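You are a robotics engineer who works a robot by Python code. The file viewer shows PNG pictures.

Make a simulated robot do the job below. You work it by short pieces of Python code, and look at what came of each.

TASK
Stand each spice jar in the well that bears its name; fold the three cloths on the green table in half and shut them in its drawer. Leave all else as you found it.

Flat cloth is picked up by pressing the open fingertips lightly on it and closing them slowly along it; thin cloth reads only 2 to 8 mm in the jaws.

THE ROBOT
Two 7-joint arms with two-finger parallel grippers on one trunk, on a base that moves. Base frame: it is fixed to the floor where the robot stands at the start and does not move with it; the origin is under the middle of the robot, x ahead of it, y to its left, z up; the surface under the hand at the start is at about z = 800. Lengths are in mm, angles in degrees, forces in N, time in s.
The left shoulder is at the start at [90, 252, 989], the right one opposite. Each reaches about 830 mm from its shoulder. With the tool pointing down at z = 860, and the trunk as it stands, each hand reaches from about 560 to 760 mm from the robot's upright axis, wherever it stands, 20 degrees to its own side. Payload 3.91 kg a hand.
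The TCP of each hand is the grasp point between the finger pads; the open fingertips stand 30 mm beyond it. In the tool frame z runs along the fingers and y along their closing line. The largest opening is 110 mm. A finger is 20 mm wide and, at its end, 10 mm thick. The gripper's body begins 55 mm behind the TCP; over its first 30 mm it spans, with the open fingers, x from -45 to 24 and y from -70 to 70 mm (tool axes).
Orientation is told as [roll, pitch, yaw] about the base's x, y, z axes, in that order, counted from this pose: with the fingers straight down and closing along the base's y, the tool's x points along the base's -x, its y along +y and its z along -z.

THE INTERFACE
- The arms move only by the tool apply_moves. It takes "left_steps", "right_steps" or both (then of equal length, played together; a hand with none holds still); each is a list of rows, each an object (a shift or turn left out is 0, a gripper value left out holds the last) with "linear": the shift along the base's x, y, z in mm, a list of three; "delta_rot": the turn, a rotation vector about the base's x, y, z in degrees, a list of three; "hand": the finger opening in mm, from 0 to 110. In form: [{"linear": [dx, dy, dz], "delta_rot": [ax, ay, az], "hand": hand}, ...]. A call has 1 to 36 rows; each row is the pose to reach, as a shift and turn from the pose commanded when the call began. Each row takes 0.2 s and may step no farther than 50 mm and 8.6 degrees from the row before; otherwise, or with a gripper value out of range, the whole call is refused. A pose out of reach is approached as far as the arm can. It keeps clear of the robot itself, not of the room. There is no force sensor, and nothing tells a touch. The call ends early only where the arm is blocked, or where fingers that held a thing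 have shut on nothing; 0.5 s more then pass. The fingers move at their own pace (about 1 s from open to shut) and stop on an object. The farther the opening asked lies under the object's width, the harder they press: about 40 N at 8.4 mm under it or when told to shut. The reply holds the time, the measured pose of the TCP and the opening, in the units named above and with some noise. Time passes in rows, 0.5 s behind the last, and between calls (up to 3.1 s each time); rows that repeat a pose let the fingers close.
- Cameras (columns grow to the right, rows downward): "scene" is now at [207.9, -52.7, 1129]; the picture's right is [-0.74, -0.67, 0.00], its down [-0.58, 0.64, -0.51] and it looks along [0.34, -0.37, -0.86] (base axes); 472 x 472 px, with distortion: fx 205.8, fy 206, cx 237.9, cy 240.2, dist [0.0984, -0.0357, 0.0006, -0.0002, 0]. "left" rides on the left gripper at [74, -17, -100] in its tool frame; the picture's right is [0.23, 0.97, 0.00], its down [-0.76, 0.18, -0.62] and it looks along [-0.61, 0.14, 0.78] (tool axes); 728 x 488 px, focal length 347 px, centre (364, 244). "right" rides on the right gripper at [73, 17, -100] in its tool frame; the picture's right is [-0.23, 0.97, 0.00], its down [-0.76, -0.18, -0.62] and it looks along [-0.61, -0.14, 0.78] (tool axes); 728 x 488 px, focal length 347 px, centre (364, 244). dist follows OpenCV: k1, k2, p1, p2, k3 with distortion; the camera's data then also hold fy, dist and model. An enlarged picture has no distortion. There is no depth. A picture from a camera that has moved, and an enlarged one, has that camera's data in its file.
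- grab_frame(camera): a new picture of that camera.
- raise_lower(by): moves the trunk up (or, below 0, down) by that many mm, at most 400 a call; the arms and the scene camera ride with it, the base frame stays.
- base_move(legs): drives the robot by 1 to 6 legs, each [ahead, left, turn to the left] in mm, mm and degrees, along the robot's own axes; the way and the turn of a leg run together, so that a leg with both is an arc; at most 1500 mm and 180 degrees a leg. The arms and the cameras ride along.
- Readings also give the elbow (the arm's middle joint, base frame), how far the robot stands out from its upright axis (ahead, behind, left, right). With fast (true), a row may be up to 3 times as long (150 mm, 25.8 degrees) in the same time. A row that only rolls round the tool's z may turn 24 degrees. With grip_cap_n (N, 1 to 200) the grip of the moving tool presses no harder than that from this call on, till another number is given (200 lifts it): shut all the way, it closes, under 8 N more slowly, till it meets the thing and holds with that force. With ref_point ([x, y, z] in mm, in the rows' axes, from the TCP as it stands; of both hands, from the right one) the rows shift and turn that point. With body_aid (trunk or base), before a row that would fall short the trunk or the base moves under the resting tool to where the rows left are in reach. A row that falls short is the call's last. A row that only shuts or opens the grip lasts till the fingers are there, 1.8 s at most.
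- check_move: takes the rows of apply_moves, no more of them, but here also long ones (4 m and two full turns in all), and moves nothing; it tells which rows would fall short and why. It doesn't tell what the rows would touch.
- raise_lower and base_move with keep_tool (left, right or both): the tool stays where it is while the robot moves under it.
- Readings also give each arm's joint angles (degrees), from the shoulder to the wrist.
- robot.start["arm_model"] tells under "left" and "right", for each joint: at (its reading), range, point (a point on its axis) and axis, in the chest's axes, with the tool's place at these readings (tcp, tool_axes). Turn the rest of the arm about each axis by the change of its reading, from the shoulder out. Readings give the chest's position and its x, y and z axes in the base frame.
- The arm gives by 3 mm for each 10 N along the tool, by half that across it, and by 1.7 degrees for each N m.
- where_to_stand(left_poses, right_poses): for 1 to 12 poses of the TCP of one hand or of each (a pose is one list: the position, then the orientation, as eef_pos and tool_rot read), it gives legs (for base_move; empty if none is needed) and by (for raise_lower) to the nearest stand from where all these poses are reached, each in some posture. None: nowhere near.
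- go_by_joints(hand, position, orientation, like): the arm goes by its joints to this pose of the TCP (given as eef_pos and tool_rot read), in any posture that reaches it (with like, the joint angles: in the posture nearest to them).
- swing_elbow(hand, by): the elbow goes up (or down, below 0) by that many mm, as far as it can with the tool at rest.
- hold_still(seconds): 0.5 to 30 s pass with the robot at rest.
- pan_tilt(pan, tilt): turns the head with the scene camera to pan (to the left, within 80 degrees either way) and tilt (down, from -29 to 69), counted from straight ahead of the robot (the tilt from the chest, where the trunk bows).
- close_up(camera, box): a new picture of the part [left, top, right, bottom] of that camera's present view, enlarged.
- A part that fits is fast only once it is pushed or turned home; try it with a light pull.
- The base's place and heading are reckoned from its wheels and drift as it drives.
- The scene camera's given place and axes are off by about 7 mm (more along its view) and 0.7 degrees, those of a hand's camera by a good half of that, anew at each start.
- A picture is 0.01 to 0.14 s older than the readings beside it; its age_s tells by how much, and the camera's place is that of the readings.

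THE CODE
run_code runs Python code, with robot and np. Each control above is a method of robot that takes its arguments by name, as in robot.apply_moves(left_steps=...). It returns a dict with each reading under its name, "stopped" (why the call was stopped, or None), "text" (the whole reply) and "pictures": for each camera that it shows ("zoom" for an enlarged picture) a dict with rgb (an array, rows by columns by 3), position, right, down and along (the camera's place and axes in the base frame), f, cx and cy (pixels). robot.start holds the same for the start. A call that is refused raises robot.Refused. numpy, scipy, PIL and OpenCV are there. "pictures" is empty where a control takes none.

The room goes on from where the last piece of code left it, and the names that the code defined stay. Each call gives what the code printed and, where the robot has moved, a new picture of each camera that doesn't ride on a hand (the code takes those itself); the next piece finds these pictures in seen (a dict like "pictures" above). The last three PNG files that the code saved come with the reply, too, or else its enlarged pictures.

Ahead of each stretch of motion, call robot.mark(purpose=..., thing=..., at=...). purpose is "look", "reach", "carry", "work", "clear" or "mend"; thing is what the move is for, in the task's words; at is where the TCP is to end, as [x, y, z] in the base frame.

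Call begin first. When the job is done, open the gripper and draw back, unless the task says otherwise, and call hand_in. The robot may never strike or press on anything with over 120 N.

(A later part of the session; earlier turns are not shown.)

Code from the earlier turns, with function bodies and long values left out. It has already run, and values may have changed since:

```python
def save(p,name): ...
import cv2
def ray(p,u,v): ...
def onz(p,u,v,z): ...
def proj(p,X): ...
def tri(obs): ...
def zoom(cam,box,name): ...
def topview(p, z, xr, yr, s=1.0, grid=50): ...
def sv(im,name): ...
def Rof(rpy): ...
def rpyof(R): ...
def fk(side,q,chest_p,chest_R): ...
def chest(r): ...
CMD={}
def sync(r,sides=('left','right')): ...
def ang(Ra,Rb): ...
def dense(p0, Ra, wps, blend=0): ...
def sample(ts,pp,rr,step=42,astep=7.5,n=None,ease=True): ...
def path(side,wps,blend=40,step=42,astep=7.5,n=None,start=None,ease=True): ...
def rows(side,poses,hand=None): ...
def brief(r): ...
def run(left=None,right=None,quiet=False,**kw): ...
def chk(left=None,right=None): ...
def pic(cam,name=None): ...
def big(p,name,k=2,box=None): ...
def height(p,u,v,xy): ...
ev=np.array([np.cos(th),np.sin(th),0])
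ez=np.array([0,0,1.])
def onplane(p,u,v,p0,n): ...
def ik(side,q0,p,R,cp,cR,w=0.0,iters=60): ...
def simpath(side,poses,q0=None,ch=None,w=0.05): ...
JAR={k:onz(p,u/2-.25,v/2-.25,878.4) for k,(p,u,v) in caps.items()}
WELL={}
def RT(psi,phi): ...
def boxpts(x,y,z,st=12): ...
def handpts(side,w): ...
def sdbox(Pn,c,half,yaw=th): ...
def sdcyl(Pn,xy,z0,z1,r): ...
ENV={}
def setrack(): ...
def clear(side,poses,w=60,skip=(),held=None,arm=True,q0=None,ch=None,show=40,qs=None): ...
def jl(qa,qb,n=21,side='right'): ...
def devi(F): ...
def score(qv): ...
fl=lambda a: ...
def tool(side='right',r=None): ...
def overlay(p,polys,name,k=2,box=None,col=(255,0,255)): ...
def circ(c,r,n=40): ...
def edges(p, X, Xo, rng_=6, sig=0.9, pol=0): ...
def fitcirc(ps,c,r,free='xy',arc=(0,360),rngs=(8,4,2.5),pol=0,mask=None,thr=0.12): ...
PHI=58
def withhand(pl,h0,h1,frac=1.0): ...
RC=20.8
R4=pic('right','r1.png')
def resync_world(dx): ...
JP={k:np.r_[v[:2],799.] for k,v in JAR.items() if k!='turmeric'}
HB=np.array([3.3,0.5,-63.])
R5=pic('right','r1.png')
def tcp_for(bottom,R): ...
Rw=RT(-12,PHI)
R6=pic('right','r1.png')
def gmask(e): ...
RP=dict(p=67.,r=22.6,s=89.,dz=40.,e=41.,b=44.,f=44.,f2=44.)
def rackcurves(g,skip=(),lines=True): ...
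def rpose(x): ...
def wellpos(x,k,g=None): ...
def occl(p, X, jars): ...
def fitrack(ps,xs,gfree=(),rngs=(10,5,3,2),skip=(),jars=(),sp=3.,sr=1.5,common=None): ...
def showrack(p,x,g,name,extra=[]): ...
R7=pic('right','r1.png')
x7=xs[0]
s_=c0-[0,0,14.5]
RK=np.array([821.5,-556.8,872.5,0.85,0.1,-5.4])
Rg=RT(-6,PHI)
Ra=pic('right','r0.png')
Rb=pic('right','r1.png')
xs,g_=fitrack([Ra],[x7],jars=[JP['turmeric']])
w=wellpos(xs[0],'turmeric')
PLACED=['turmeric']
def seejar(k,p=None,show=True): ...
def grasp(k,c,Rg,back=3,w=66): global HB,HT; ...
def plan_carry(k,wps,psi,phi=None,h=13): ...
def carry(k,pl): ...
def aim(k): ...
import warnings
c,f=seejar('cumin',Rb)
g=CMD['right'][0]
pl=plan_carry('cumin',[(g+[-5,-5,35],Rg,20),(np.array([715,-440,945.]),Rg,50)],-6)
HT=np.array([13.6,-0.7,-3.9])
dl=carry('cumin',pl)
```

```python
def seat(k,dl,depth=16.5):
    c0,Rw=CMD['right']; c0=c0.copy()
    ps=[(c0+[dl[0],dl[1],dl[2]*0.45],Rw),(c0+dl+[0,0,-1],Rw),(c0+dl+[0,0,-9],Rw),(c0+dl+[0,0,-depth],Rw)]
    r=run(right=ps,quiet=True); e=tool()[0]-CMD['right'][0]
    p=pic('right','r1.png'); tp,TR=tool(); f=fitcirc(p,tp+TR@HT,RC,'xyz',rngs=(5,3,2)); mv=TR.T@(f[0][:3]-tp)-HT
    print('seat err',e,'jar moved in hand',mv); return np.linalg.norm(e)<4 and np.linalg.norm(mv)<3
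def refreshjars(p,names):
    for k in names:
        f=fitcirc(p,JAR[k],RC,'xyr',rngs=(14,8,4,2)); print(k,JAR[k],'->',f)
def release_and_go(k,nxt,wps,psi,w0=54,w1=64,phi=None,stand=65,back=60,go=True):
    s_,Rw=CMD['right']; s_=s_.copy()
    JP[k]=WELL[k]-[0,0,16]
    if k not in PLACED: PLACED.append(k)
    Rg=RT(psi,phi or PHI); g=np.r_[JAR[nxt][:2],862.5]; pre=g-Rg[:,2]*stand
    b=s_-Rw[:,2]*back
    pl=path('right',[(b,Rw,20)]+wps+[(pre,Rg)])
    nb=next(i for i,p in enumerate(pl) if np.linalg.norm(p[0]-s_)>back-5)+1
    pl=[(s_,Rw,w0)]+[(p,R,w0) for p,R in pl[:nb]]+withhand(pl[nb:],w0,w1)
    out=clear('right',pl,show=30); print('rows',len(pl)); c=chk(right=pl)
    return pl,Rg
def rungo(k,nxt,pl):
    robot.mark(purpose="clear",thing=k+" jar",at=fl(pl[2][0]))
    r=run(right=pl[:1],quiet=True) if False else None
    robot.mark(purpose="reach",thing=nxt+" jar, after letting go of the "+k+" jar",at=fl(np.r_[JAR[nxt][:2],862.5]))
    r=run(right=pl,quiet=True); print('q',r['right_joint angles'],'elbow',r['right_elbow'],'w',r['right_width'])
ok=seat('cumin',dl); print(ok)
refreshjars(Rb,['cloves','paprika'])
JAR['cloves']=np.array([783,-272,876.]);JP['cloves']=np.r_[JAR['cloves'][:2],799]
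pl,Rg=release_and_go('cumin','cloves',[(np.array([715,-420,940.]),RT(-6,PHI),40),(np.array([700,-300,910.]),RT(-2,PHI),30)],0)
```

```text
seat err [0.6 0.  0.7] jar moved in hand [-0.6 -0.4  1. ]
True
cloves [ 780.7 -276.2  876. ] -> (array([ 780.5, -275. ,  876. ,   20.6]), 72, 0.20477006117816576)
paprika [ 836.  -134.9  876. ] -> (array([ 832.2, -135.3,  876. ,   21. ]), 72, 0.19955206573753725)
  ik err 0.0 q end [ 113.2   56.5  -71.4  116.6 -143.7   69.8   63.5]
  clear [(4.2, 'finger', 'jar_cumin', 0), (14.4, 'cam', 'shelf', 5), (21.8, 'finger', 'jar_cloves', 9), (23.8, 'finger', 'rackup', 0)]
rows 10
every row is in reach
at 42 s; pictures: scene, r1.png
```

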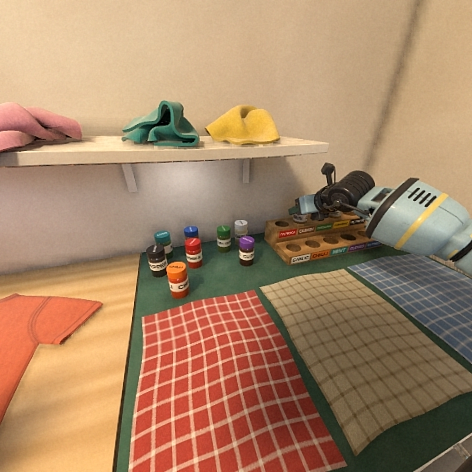

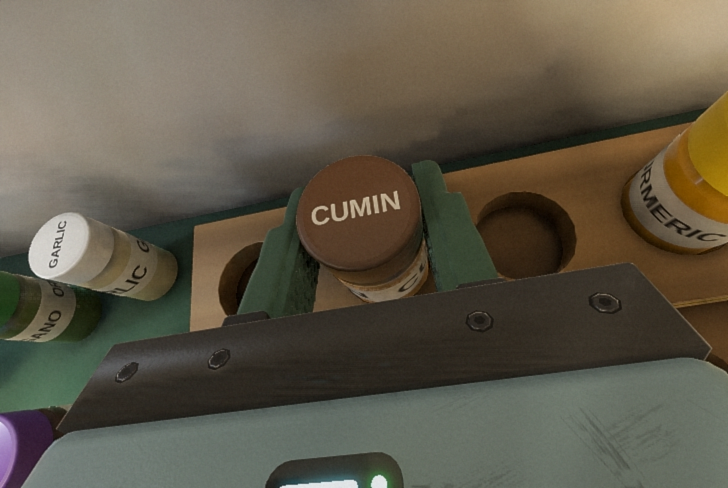

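```python
def hdg(R):
    h=R[:,2].copy();h[2]=0;return h/np.linalg.norm(h)
def plan_next(k,nxt,wps,psi,w0=54,w1=64,phi=None,stand=60,back=58,upb=8):
    s_,Rw=CMD['right']; s_=s_.copy()
    JP[k]=WELL[k]-[0,0,16]
    if k not in PLACED: PLACED.append(k)
    b=s_-hdg(Rw)*back+[0,0,upb]
    p1=[(s_,Rw,w0)]+[(p,R,w0) for p,R in path('right',[(b,Rw)],n=2)]
    if nxt is None:
        clear('right',p1,show=30); return p1,None,None
    Rg=RT(psi,phi or PHI); g=np.r_[JAR[nxt][:2],862.5]; pre=g-hdg(Rg)*stand+[0,0,22]
    p2=withhand(path('right',wps+[(pre,Rg)],start=(b,Rw)),w0,w1)
    out=clear('right',p1+p2,show=30); print('rows',len(p1),len(p2)); c=chk(right=p1+p2)
    return p1,p2,Rg
def go_next(k,nxt,p1,p2):
    robot.mark(purpose="clear",thing=k+" jar",at=fl(p1[-1][0]))
    r=run(right=p1,quiet=True)
    if p2 is None: return
    robot.mark(purpose="reach",thing=nxt+" jar",at=fl(np.r_[JAR[nxt][:2],862.5]))
    r=run(right=p2,quiet=True); print('q',r['right_joint angles'],'elbow',r['right_elbow'],'w',r['right_width'])
JAR['cloves']=np.array([780.5,-275,876.]);JP['cloves']=np.r_[JAR['cloves'][:2],799]
JAR['paprika']=np.array([832.2,-135.3,876.]);JP['paprika']=np.r_[JAR['paprika'][:2],799]
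p1,p2,Rg=plan_next('cumin','cloves',[(np.array([715,-390,915.]),RT(-4,PHI),50)],0)
go_next('cumin','cloves',p1,p2)
c,f=seejar('cloves')
```

```text
ik err 0.0 q end [ 110.9   57.7  -71.   118.3 -145.4   69.3   64.4]
  clear [(4.2, 'finger', 'jar_cumin', 0), (12.2, 'finger', 'jar_cloves', 8), (23.8, 'finger', 'rackup', 0), (29.9, 'cam', 'shelf', 5)]
rows 3 7
every row is in reach
q [109.2, 57.6, -69.0, 118.4, -145.8, 69.6, 63.7] elbow [374.8, -518.9, 935.1] w 64.2
cloves (array([ 781.9, -274.8,  876. ,   20.7]), 72, 0.21424427205082958) [ 782.6 -274.7  875.2   20.8]
at 46 s; pictures: scene, r1.png
```

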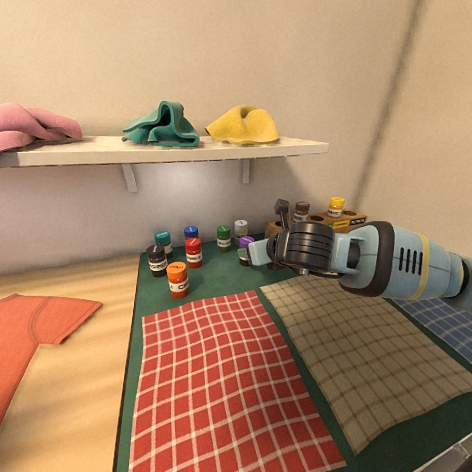

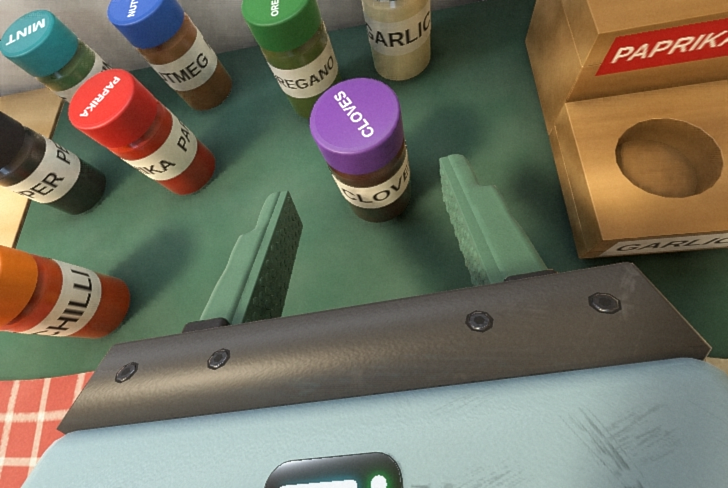

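```python
def grasp(k,c,Rg,back=3,w=64):
    global HT,HB
    g=np.r_[c[:2],c[2]-13.5]-back*hdg(Rg)
    pl=[(p,R,w) for p,R in path('right',[(g,Rg)],step=30)]
    clear('right',pl,w=w,show=15)
    robot.mark(purpose="reach",thing=k+" jar",at=fl(g))
    r=run(right=pl+[(g,Rg,28)],quiet=True)
    p=pic('right','r1.png'); tp,TR=tool()
    f=fitcirc(p,c,RC,'xyz',rngs=(10,5,3,2)); f2=fitcirc(p,np.r_[f[0][:2],tp[2]+13.8],RC,'xyr',rngs=(5,3,2))
    top=(f[0][:3]+f2[0][:3])/2
    HT=TR.T@(top-tp); HB=top-tp-[0,0,77]
    print('width',r['right_width'],'HT',HT,TR.T@(f[0][:3]-tp),f[1:],'elbow',r['right_elbow']); JP.pop(k)
    return p
def aim(k,name='o1.png'):
    p=pic('right'); tp,TR=tool()
    f=fitcirc(p,tp+TR@HT,RC,'xyz',rngs=(5,3,2)); print('jar in hand moved',TR.T@(f[0][:3]-tp)-HT)
    xs,_=fitrack([p],[RK],jars=[JP[j] for j in JP],skip=PLACED,rngs=(14,10,5,3,2)); x=xs[0]
    top=tp+TR@HT
    dl=wellpos(x,k)-(top-[0,0,77]); print('rack',x,fitrack.n,round(fitrack.med,2),'corr',dl)
    showrack(p,x,RP,name,[circ(f[0][:3],RC)])
    return dl
grasp('cloves',c,Rg)
g=CMD['right'][0]
pl=plan_carry('cloves',[(g+[-15,-8,35],Rg,20),(np.array([735,-390,913.]),RT(-4,PHI),50)],-8)
```

```text
ik err 0.0 q end [ 110.9   51.2  -73.3  104.4 -146.7   62.2   61. ]
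  clear [(10.3, 'finger', 'jar_cloves', 3)]
width 41.0 HT [13.7 -1.  -4. ] [13.7 -1.  -3.9] (72, 0.2243685061557671) elbow [402.0, -493.9, 925.0]
  ik err 0.0 q end [ 111.4   79.8  -68.4   82.8 -107.2   39.6   16.2]
  clear [(12.0, 'held', 'racklo', 9), (15.1, 'held', 'rackup', 9), (16.4, 'held', 'table', 0), (20.1, 'finger', 'rackup', 9)]
rows 10 hover [ 730.8 -615.4  905.5]
every row is in reach
at 47 s; pictures: scene, r1.png
```

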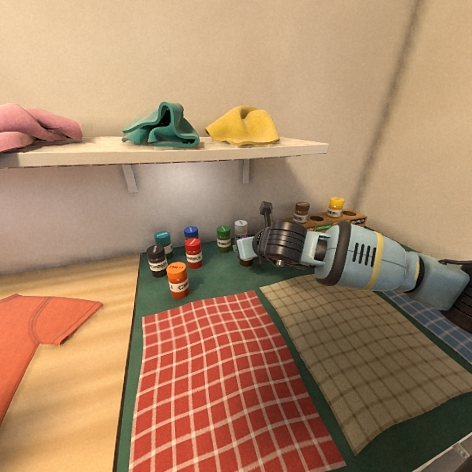

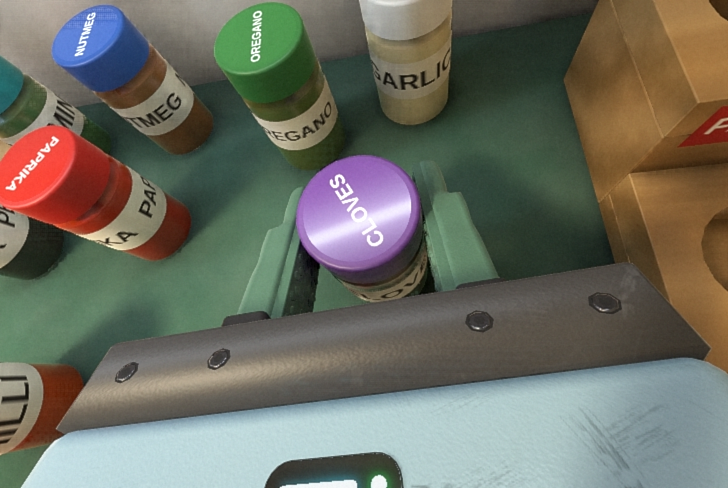

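```python
p=pic('right')
for k in ['oregano','nutmeg','garlic']:
    f=fitcirc(p,JAR[k],RC,'xyr',rngs=(14,8,4,2)); print(k,JAR[k],f)
    if abs(f[0][3]-20.8)<0.6: JAR[k]=f[0][:3]; JP[k]=np.r_[f[0][:2],799]
print('wall',onz(p,540,25,799),onz(p,210,85,799))
dl=carry('cloves',pl)
```

```text
oregano [ 876.1 -242.4  876. ] (array([ 874.9, -240.2,  876. ,   20.8]), 68, 0.2020396335259755)
nutmeg [ 914.4 -149.2  876. ] (array([ 910.4, -146.5,  876. ,   21.1]), 72, 0.22700558908327667)
Traceback (most recent call last):
  File "code46", line 4, in <module>
    f=fitcirc(p,JAR[k],RC,'xyr',rngs=(14,8,4,2)); print(k,JAR[k],f)
  File "code27", line 30, in fitcirc
    o=least_squares(res,v[idx],loss='cauchy',f_scale=0.6); v[idx]=o.x
  File "code27", line 29, in res
    return np.concatenate([((np.atleast_2d(proj(p,w[:3]+w[3]*Um))-e)*n).sum(1)*g for p,e,n,Um,g in D if len(e)])
           ~~~~~~~~~~~~~~^^^^^^^^^^^^^^^^^^^^^^^^^^^^^^^^^^^^^^^^^^^^^^^^^^^^^^^^^^^^^^^^^^^^^^^^^^^^^^^^^^^^^^^
ValueError: need at least one array to concatenate
at 47 s; pictures: none, as the robot has not moved
```

```python
print('wall',onz(p,540,25,799),onz(p,210,85,799))
JAR['garlic']=np.array([892,-309,876.]);JP['garlic']=np.r_[JAR['garlic'][:2],799]
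dl=carry('cloves',pl)
Zt=zoom('scene',[290,190,400,300],'z1.png')
```

```text
wall [ 922.5 -392.7  799. ] [ 945.5 -163.4  799. ]
q [110.4, 79.8, -67.2, 82.7, -106.7, 39.4, 15.7] elbow [265.0, -575.0, 972.9] err [ 0.3 -0.8  0.1]
jar in hand moved [ 0.2  0.1 -0. ]
rack [ 822.8 -557.7  874.8    0.8    0.    -5.5] 235 0.01 corr [  1.    0.1 -10.8]
at 50 s; pictures: scene, o1.png, z1.png
```

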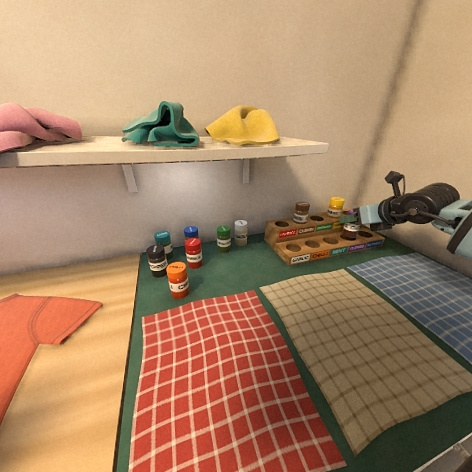

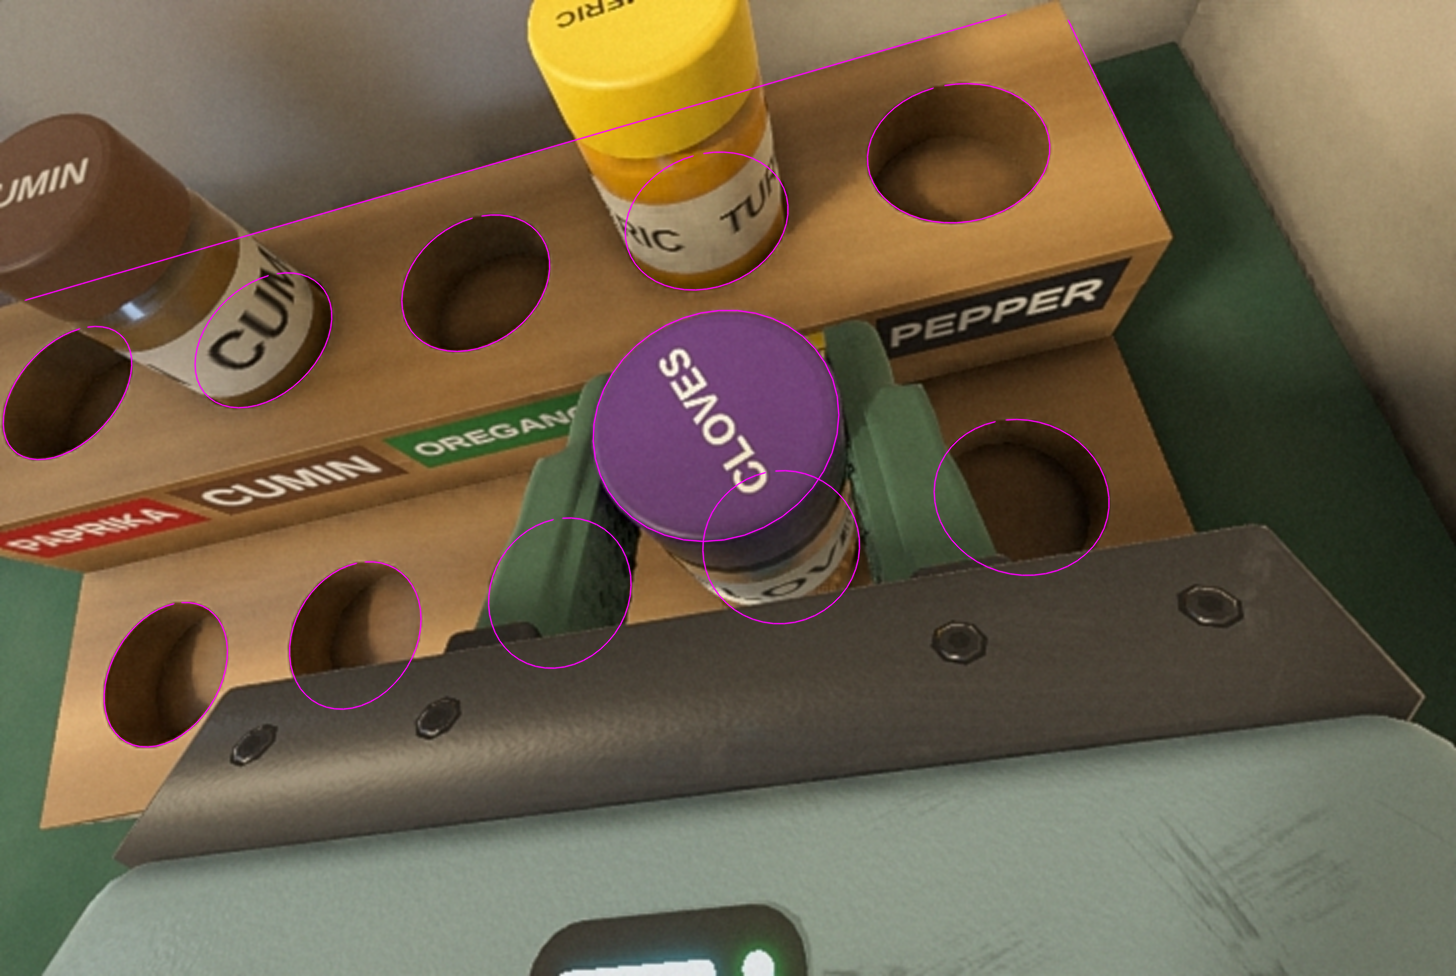

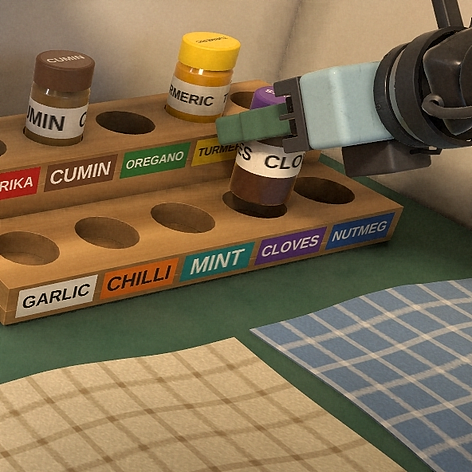

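```python
ok=seat('cloves',dl); print(ok)
ENV['backwall']=lambda Pn: -(Pn-np.array([923,-392,0]))@ev
if ok:
    p1,p2,Rg=plan_next('cloves','chilli',[(np.array([672,-400,890.]),RT(-2,PHI),80)],12)
```

```text
seat err [ 0.3 -0.6  0.5] jar moved in hand [ 0.5  0.6 -0.5]
True
  ik err 0.0 q end [ 116.    35.3  -78.4  121.5 -149.7   80.6   73. ]
  clear [(4.8, 'finger', 'jar_cloves', 0), (6.4, 'finger', 'rackup', 0), (14.3, 'finger', 'jar_chilli', 15), (23.6, 'finger', 'racklo', 0)]
rows 3 14
every row is in reach
at 51 s; pictures: scene, r1.png
```

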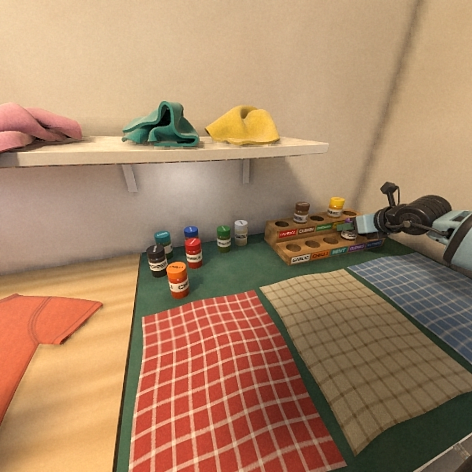

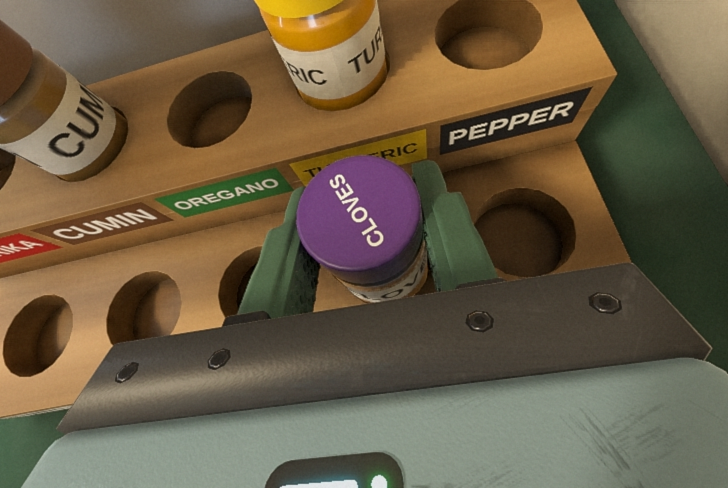

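```python
p1,p2,Rg=plan_next('cloves','chilli',[(np.array([668,-400,890.]),RT(-2,PHI),80)],12,back=66)
go_next('cloves','chilli',p1,p2)
p=pic('right','r0.png');c,f=seejar('chilli',p)
for k in ['pepper','paprika']:
    f_=fitcirc(p,JAR[k],RC,'xyr',rngs=(14,8,4,2)); print(k,JAR[k],f_)
    if abs(f_[0][3]-20.8)<0.7: JAR[k]=f_[0][:3]; JP[k]=np.r_[f_[0][:2],799]
assert abs(f[0][3]-20.8)<0.8 and np.linalg.norm(c-JAR['chilli'])<8
grasp('chilli',c,Rg)
g=CMD['right'][0]
pl=plan_carry('chilli',[(g+[-3,-8,32],Rg,20),(np.array([740,-340,912.]),RT(0,PHI),60)],-6)
```

```text
ik err 0.0 q end [ 116.    35.3  -78.4  121.5 -149.7   80.6   73. ]
  clear [(4.8, 'finger', 'jar_cloves', 0), (6.4, 'finger', 'rackup', 0), (14.5, 'finger', 'jar_chilli', 15), (23.6, 'finger', 'racklo', 0)]
rows 3 14
every row is in reach
q [111.7, 34.2, -73.6, 121.4, -151.1, 82.9, 69.7] elbow [462.9, -416.1, 919.9] w 63.0
chilli (array([737. , -75.2, 876. ,  20.6]), 72, 0.21470902439346506) [737.8 -74.9 875.   20.8]
Traceback (most recent call last):
  File "code49", line 6, in <module>
    f_=fitcirc(p,JAR[k],RC,'xyr',rngs=(14,8,4,2)); print(k,JAR[k],f_)
  File "code27", line 30, in fitcirc
    o=least_squares(res,v[idx],loss='cauchy',f_scale=0.6); v[idx]=o.x
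  File "code27", line 29, in res
    return np.concatenate([((np.atleast_2d(proj(p,w[:3]+w[3]*Um))-e)*n).sum(1)*g for p,e,n,Um,g in D if len(e)])
           ~~~~~~~~~~~~~~^^^^^^^^^^^^^^^^^^^^^^^^^^^^^^^^^^^^^^^^^^^^^^^^^^^^^^^^^^^^^^^^^^^^^^^^^^^^^^^^^^^^^^^
ValueError: need at least one array to concatenate
at 56 s; pictures: scene, r0.png
```

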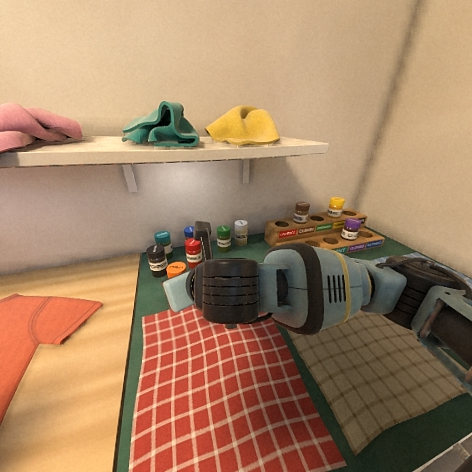

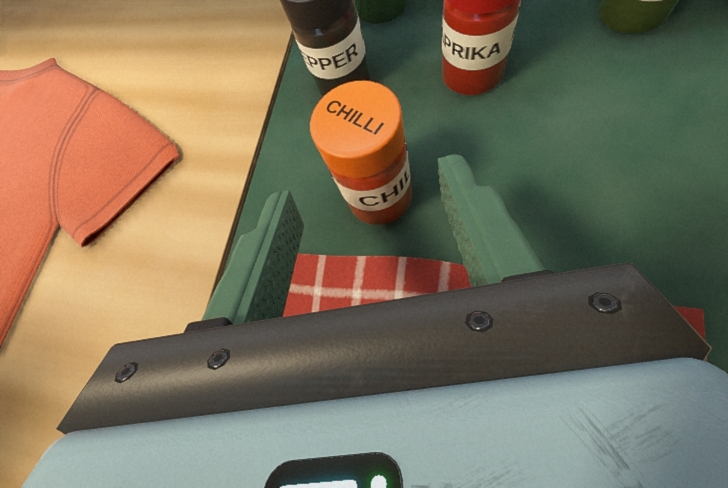

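```python
def update(p,names):
    for k in names:
        uv=proj(p,JAR[k])
        if not(15<uv[0]<713 and 15<uv[1]<330): continue
        try: f_=fitcirc(p,JAR[k],RC,'xyr',rngs=(14,8,4,2))
        except Exception: continue
        print(' upd',k,JAR[k],f_)
        if abs(f_[0][3]-20.8)<0.7 and f_[1]>50: JAR[k]=f_[0][:3]; JP[k]=np.r_[f_[0][:2],799]
p=grasp('chilli',c,Rg); update(p,['pepper','paprika'])
g=CMD['right'][0]
pl=plan_carry('chilli',[(g+[-3,-8,32],Rg,20),(np.array([740,-340,912.]),RT(0,PHI),60)],-6)
```

```text
ik err 0.0 q end [ 116.3   31.1  -81.7  108.5 -151.    71.6   70.9]
  clear [(9.8, 'finger', 'jar_chilli', 3)]
width 41.2 HT [13.4 -0.8 -3.9] [13.1 -0.9 -3.6] (72, 0.22345762334195324) elbow [473.0, -395.0, 914.0]
  ik err 0.0 q end [ 116.6   74.7  -74.3  100.  -126.9   48.4   42.7]
  clear [(14.0, 'held', 'racklo', 11), (15.4, 'held', 'rackup', 11), (16.0, 'held', 'table', 0), (22.0, 'finger', 'rackup', 11)]
rows 12 hover [ 743.5 -482.6  907.8]
every row is in reach
at 58 s; pictures: scene, r1.png
```

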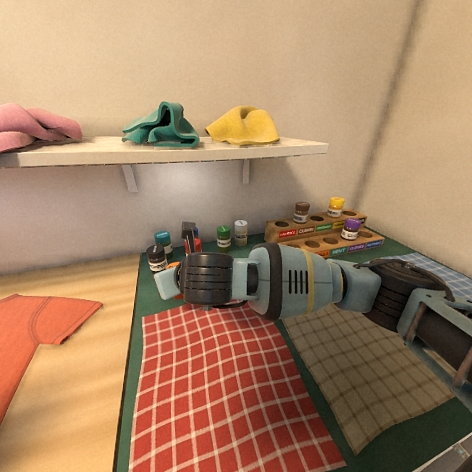

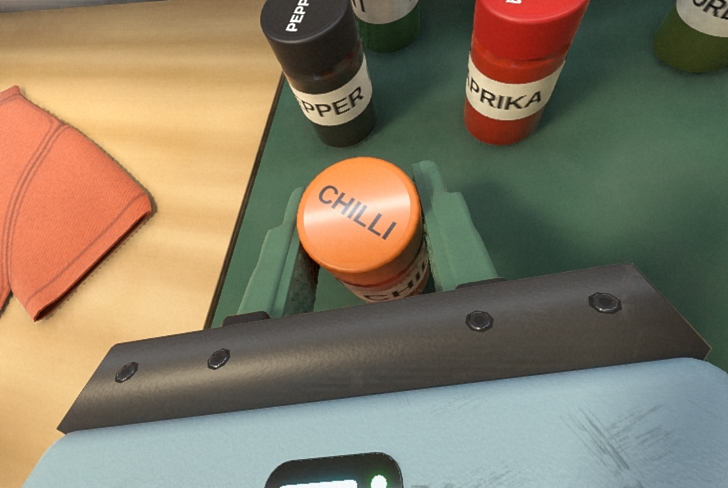

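```python
dl=carry('chilli',pl)
def scenecheck(k,h,name='z1.png'):
    sp=seen['scene'] if False else pic('scene')
    uv=proj(sp,WELL[k]+[2,-16,25]); Z=zoom('scene',[int(uv[0]-40),int(uv[1]-40),int(uv[0]+40),int(uv[1]+40)],name); return Z
Zt=scenecheck('chilli',13)
```

```text
q [111.5, 74.5, -67.7, 100.1, -126.9, 49.7, 41.4] elbow [294.1, -566.0, 965.1] err [-0.3  0.1  0.3]
jar in hand moved [-0.5  0.4  0.1]
rack [ 822.1 -559.8  872.2    0.8    0.3   -5.3] 143 0.01 corr [  0.7  -3.1 -13.4]
at 60 s; pictures: scene, o1.png, z1.png
```

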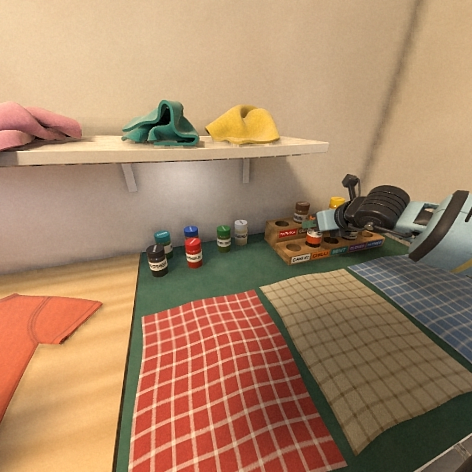

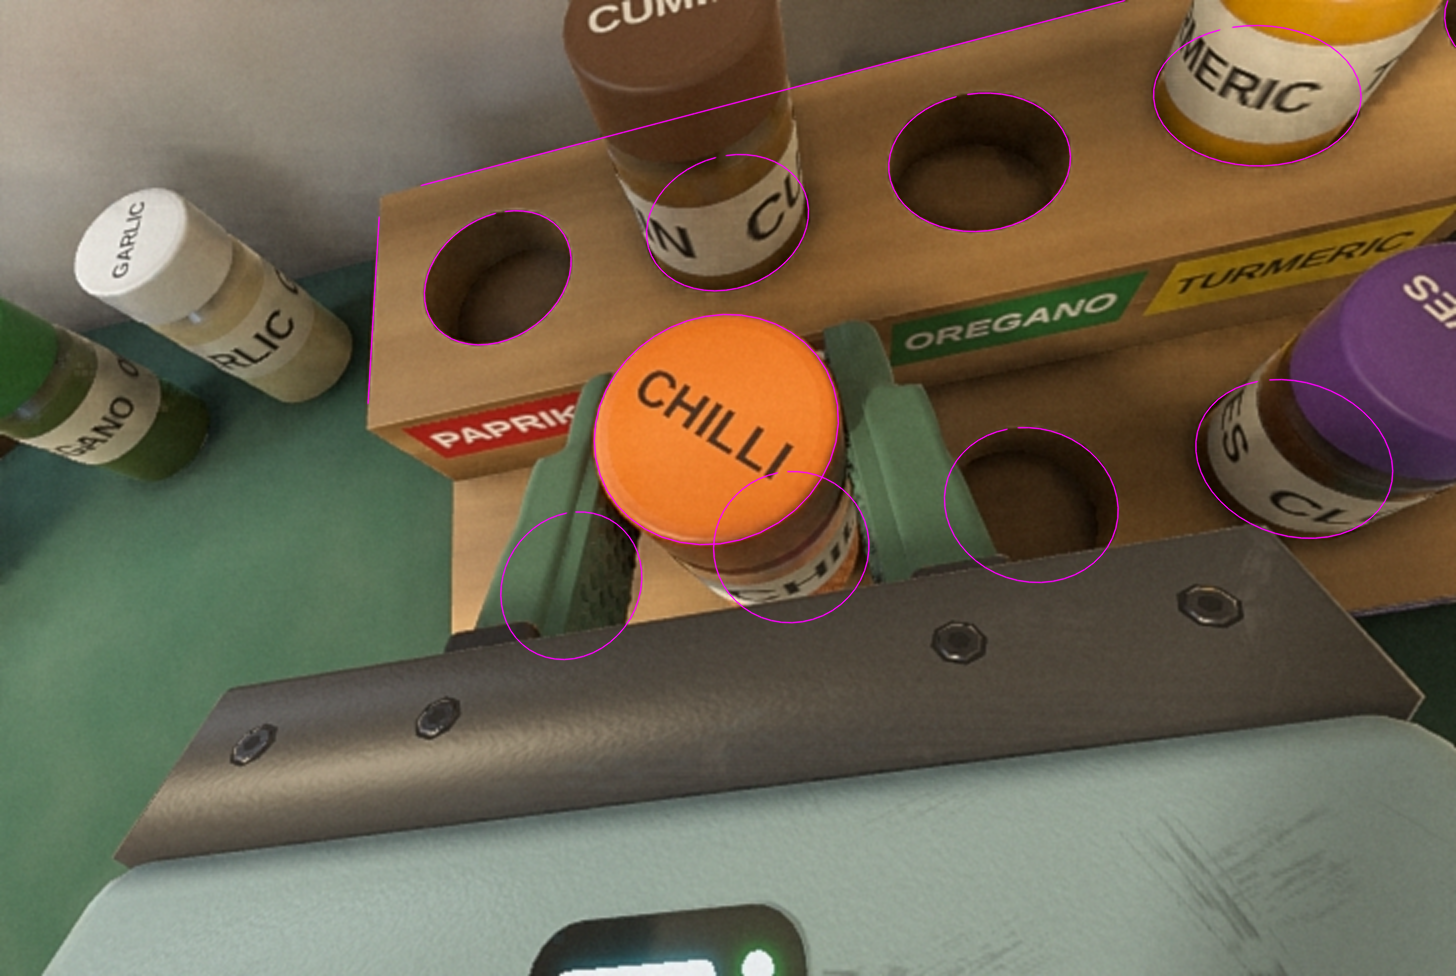

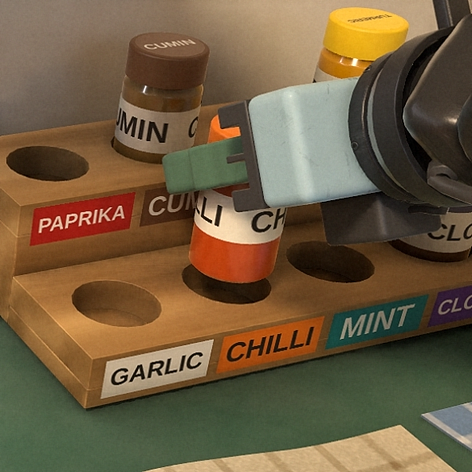

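```python
def xcheck(k,Z,dl):
    sp=Z; w0=WELL[k]+[2.6,-15,0]
    w=fitcirc(Z,w0,22.8,'xy',arc=(55,225),pol=1,rngs=(14,8,4,2)); wc=w[0][:3]
    d=wc-Z['position'];d[2]=0;d/=np.linalg.norm(d);lat=np.cross(ez,d); o=[]
    for h in (20,26,32,38):
        out=[]
        for sg in (1,-1):
            X=np.array([wc+lat*sg*21.2+ez*z for z in np.linspace(h-2,h+2,5)])
            e,n,s=edges(Z,X,X+lat*sg,7); out.append(np.median([(onplane(Z,*ee,wc,d)-wc)@lat for ee in e]))
        o.append((round(np.mean(out),1),round(out[0]-out[1],1)))
    print('scene: jar offset,width',[tuple(map(float,x)) for x in o],'hand cam says',round(-dl@lat,1),'well fit',w)
xcheck('chilli',Zt,dl)
```

```text
scene: jar offset,width [(-0.1, 43.4), (-0.1, 43.4), (0.0, 43.1), (0.2, 43.8)] hand cam says 1.6 well fit (array([ 747.5, -492.3,  831.2,   22.8]), 72, 0.006892449285422554)
at 60 s; pictures: none, as the robot has not moved
```

```python
BM=np.zeros((488,728),np.uint8)
cv2.fillPoly(BM,[np.array([[335,270],[345,292],[362,302],[420,291],[430,270],[426,235],[400,262],[360,272]])],1)
def bmask(e):
    i=np.clip(np.round(e).astype(int),0,[727,487]); return BM[i[:,1],i[:,0]]==1
def lean(p,top,dz=31.5,name=None):
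    f=fitcirc(p,top,RC,'xyz',rngs=(5,3,2)); t=f[0][:3]
    hd=np.array(p['along']).copy(); a0=np.degrees(np.arctan2(-p['down'][1],-p['down'][0]))
    l=fitcirc(p,t-[0,0,dz],21.4,'xy',arc=(a0+150,a0+265),rngs=(5,3,2),pol=1,mask=bmask)
    if name: overlay(p,[circ(t,RC),circ(l[0][:3],21.4)],name,6,box=[280,140,450,320])
    return l[0][:2]-t[:2],l[1:]
pc=pic('right'); tp,TR=tool()
print(lean(R6,[817.1,-623.9,960.6],name='o1.png'),lean(R7,[815.3,-623,946.9]),lean(R4,[714.4,-180.3,876.2]))
print(lean(pc,tp+TR@HT,name='o2.png'))
```

```text
(array([ 0.4, -1.5]), (58, 0.4377428471505348)) (array([0.4, 0.5]), (61, 0.21563558839194746)) (array([ 1.2, -1.3]), (64, 0.6273806619557657))
(array([0.1, 1.2]), (65, 0.5013819270935638))
at 60 s; pictures: o1.png, o2.png
```

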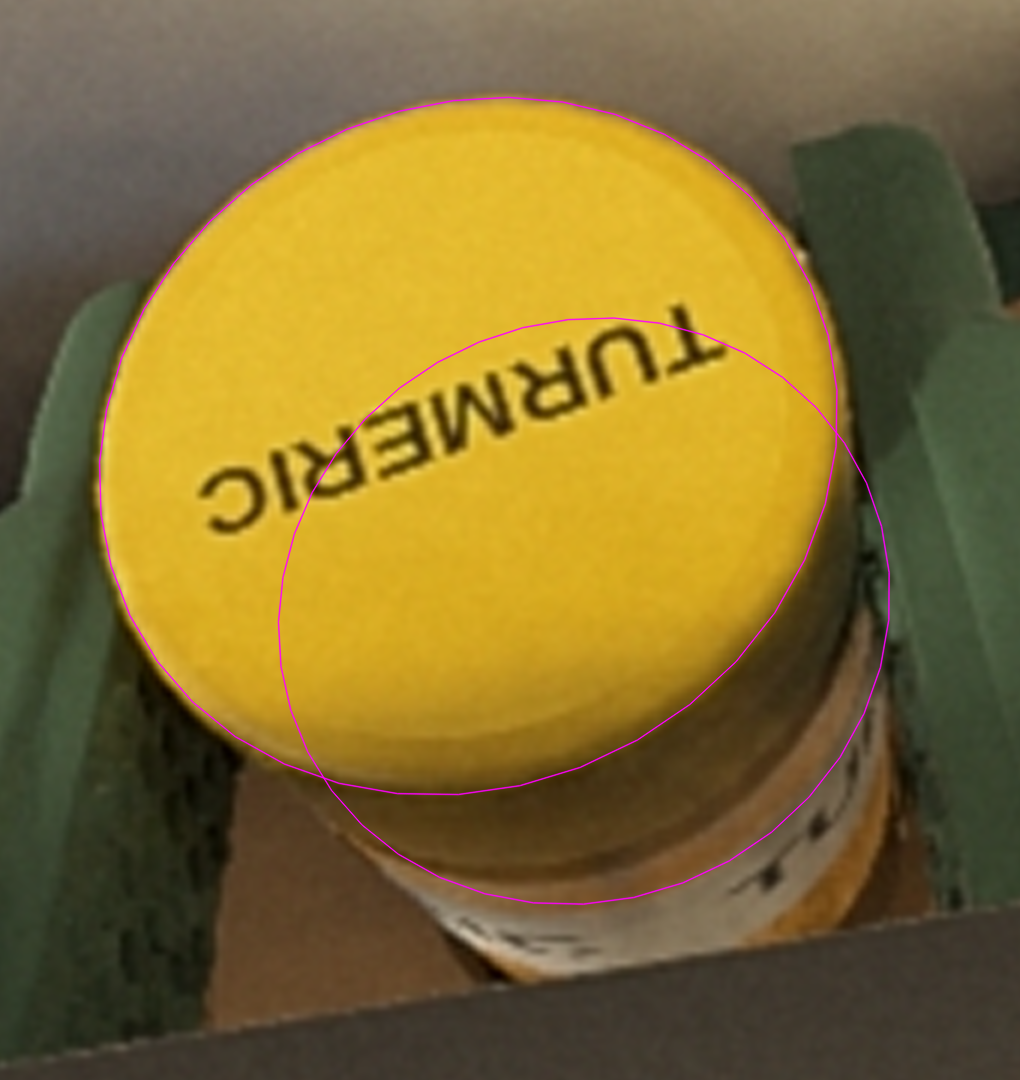

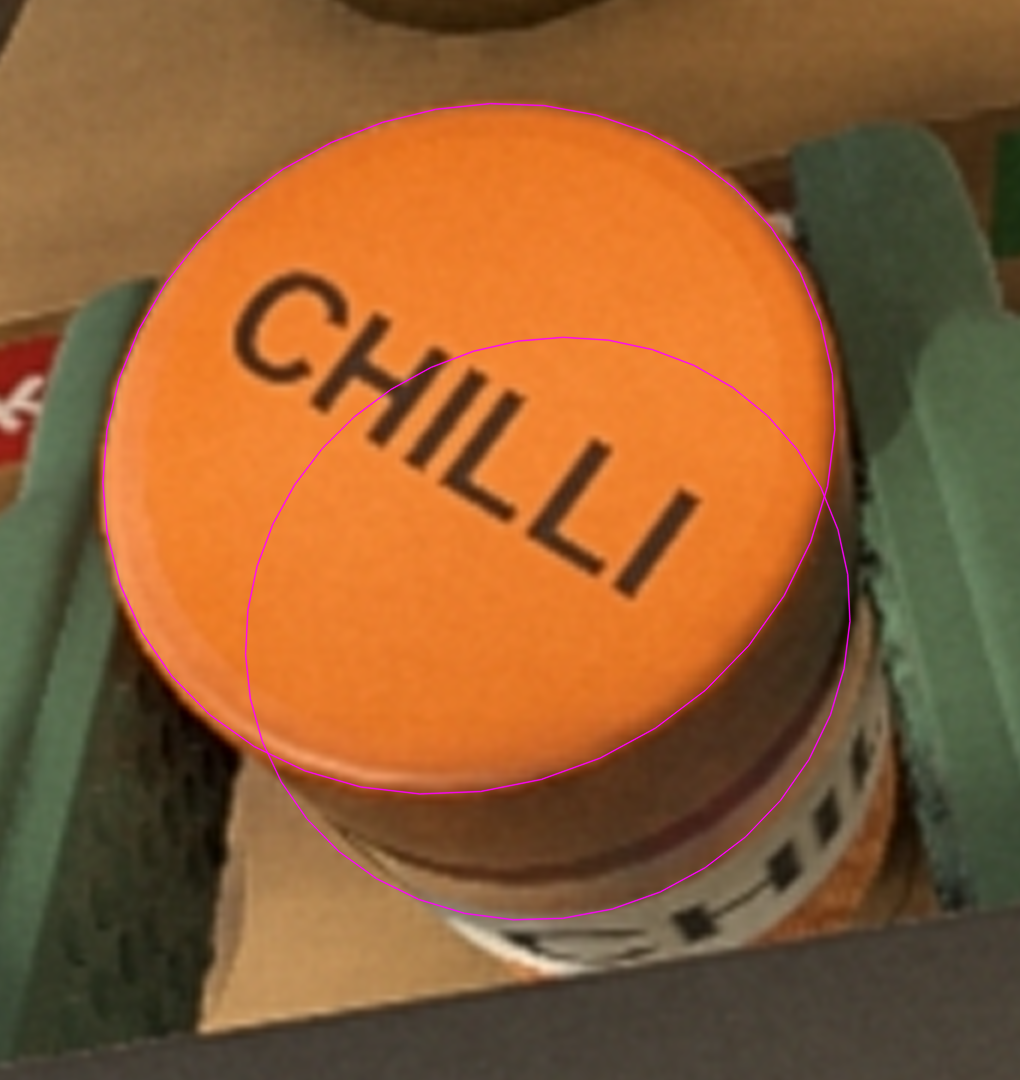

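```python
xs,_=fitrack([pc],[RK],jars=[JP[j] for j in JP],skip=PLACED,rngs=(14,10,5,3,2)); x=xs[0]
print(x,wellpos(x,'mint'),wellpos(x,'chilli'))
print(fitcirc(pc,wellpos(x,'mint'),22.31,'xy',pol=1,mask=gmask,rngs=(4,2)),fitcirc(pc,wellpos(x,'mint'),22.31,'xyz',pol=1,mask=gmask,rngs=(4,2)))
xs,g_=fitrack([R5,R6,R7,pc,Rb],[RK]*5,gfree=('r','s','dz'),skip=['turmeric','cumin','cloves'],rngs=(14,10,5,3,2)); print(xs,{k:round(float(v),2) for k,v in g_.items()})
print(wellpos(xs[3],'chilli',g_)-(tp+TR@HT-[0,0,77]))
Zc=zoom('right',[290,220,500,330],'z1.png')
overlay(Zc,[circ(wellpos(x,'chilli'),22.3),circ(wellpos(x,'garlic'),22.3)]+[circ(tp+TR@HT-[0,0,h],21.4) for h in (31.5,57,74)],'o1.png')
Zt=zoom('scene',[290,215,340,265],'z2.png');big(Zt,'z2.png')
```

```text
[ 822.1 -559.8  872.2    0.8    0.3   -5.3] [ 741.5 -551.6  830.2] [ 747.7 -485.2  831.1]
(array([ 741.5, -551.5,  830.2,   22.3]), 30, 0.14018727692496546) (array([ 741.3, -551.3,  830.7,   22.3]), 30, 0.138814384086507)
[array([ 821.9, -556.9,  870.9,    0.9,    0.4,   -5.3]), array([ 821.3, -556.5,  876.1,    0.7,   -0. ,   -5.4]), array([ 821.4, -557. ,  875.2,    0.8,    0. ,   -5.4]), array([ 822.1, -559.8,  872.2,    0.8,    0.4,   -5.3]), array([ 823.3, -559.7,  867.5,    0.6,    0.6,   -5.2])] {'p': 66.7, 'r': 22.34, 's': 80.64, 'dz': 42.76, 'e': 38.3, 'b': 40.5, 'f': 40.5, 'f2': 44.0}
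[  0.8  -3.1 -13.5]
at 60 s; pictures: z1.png, o1.png, z2.png
```

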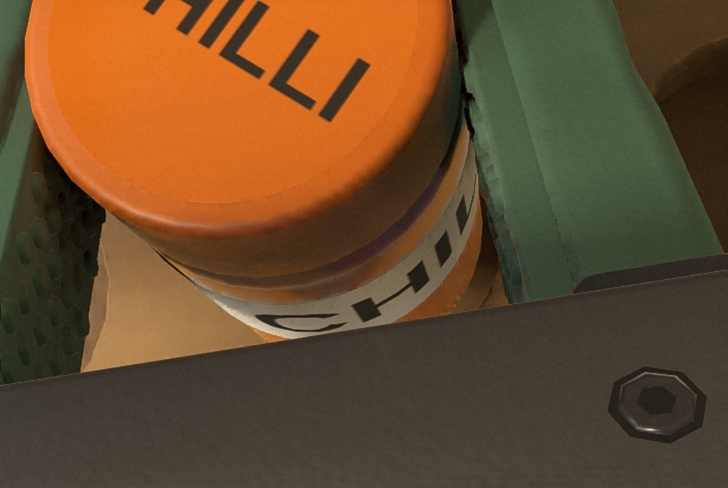

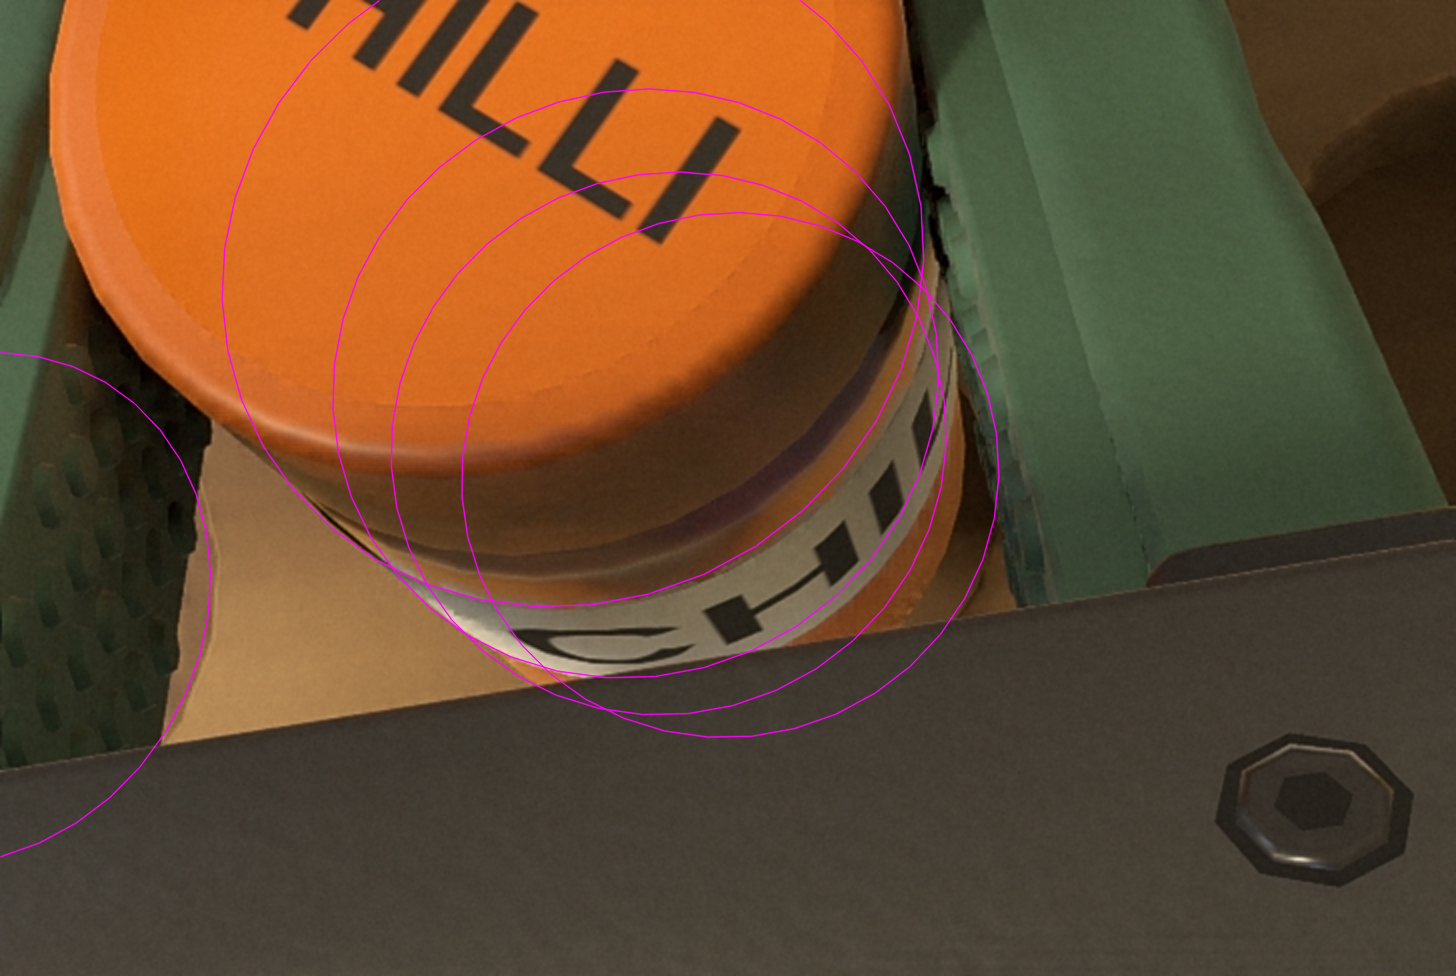

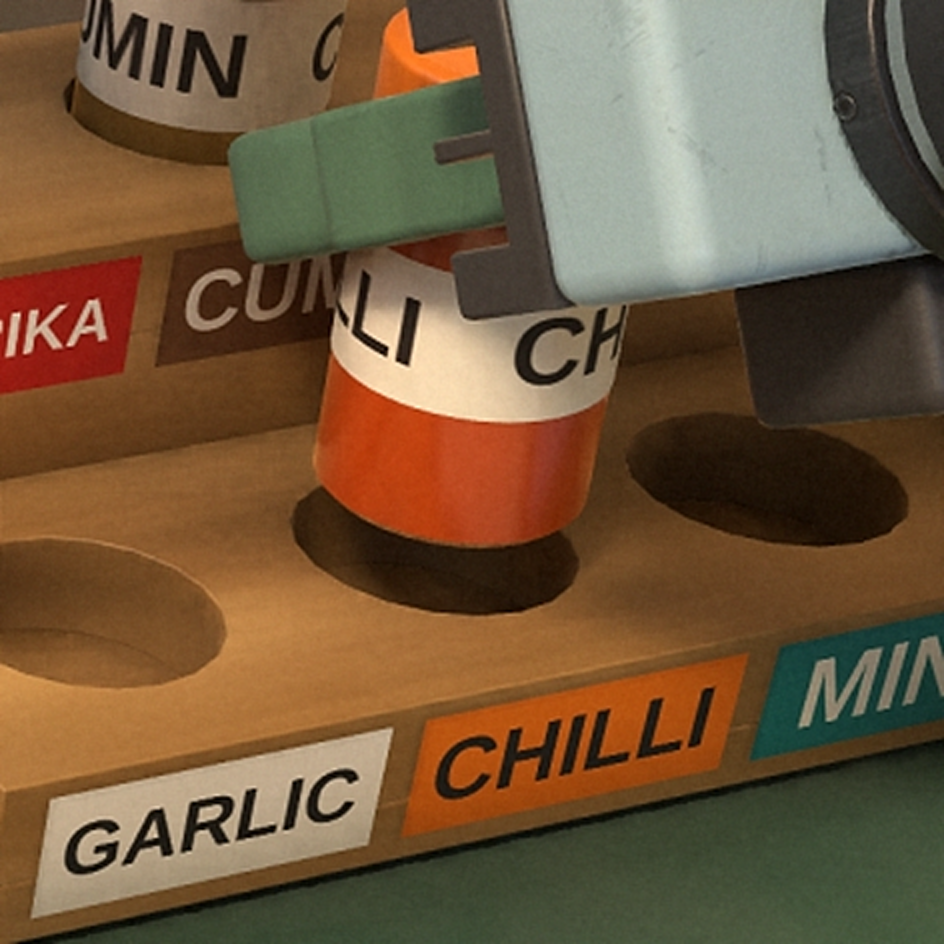

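```python
BIAS=np.array([0.5,0.6,0])
ok=seat('chilli',dl+BIAS+[0.1,0.1,0]); print(ok)
if ok:
    p1,p2,Rg=plan_next('chilli','paprika',[(np.array([700,-330,888.]),RT(0,PHI),80)],5,back=66)
```

```text
seat err [ 0.2 -0.3  1. ] jar moved in hand [-0.2  0.3 -0.1]
True
  ik err 0.0 q end [ 117.    35.5  -77.5  103.7 -148.1   71.4   66.8]
  clear [(2.4, 'finger', 'jar_chilli', 0), (6.9, 'finger', 'rackup', 0), (18.3, 'finger', 'jar_paprika', 11), (23.3, 'finger', 'racklo', 0)]
rows 3 10
every row is in reach
at 61 s; pictures: scene, r1.png
```

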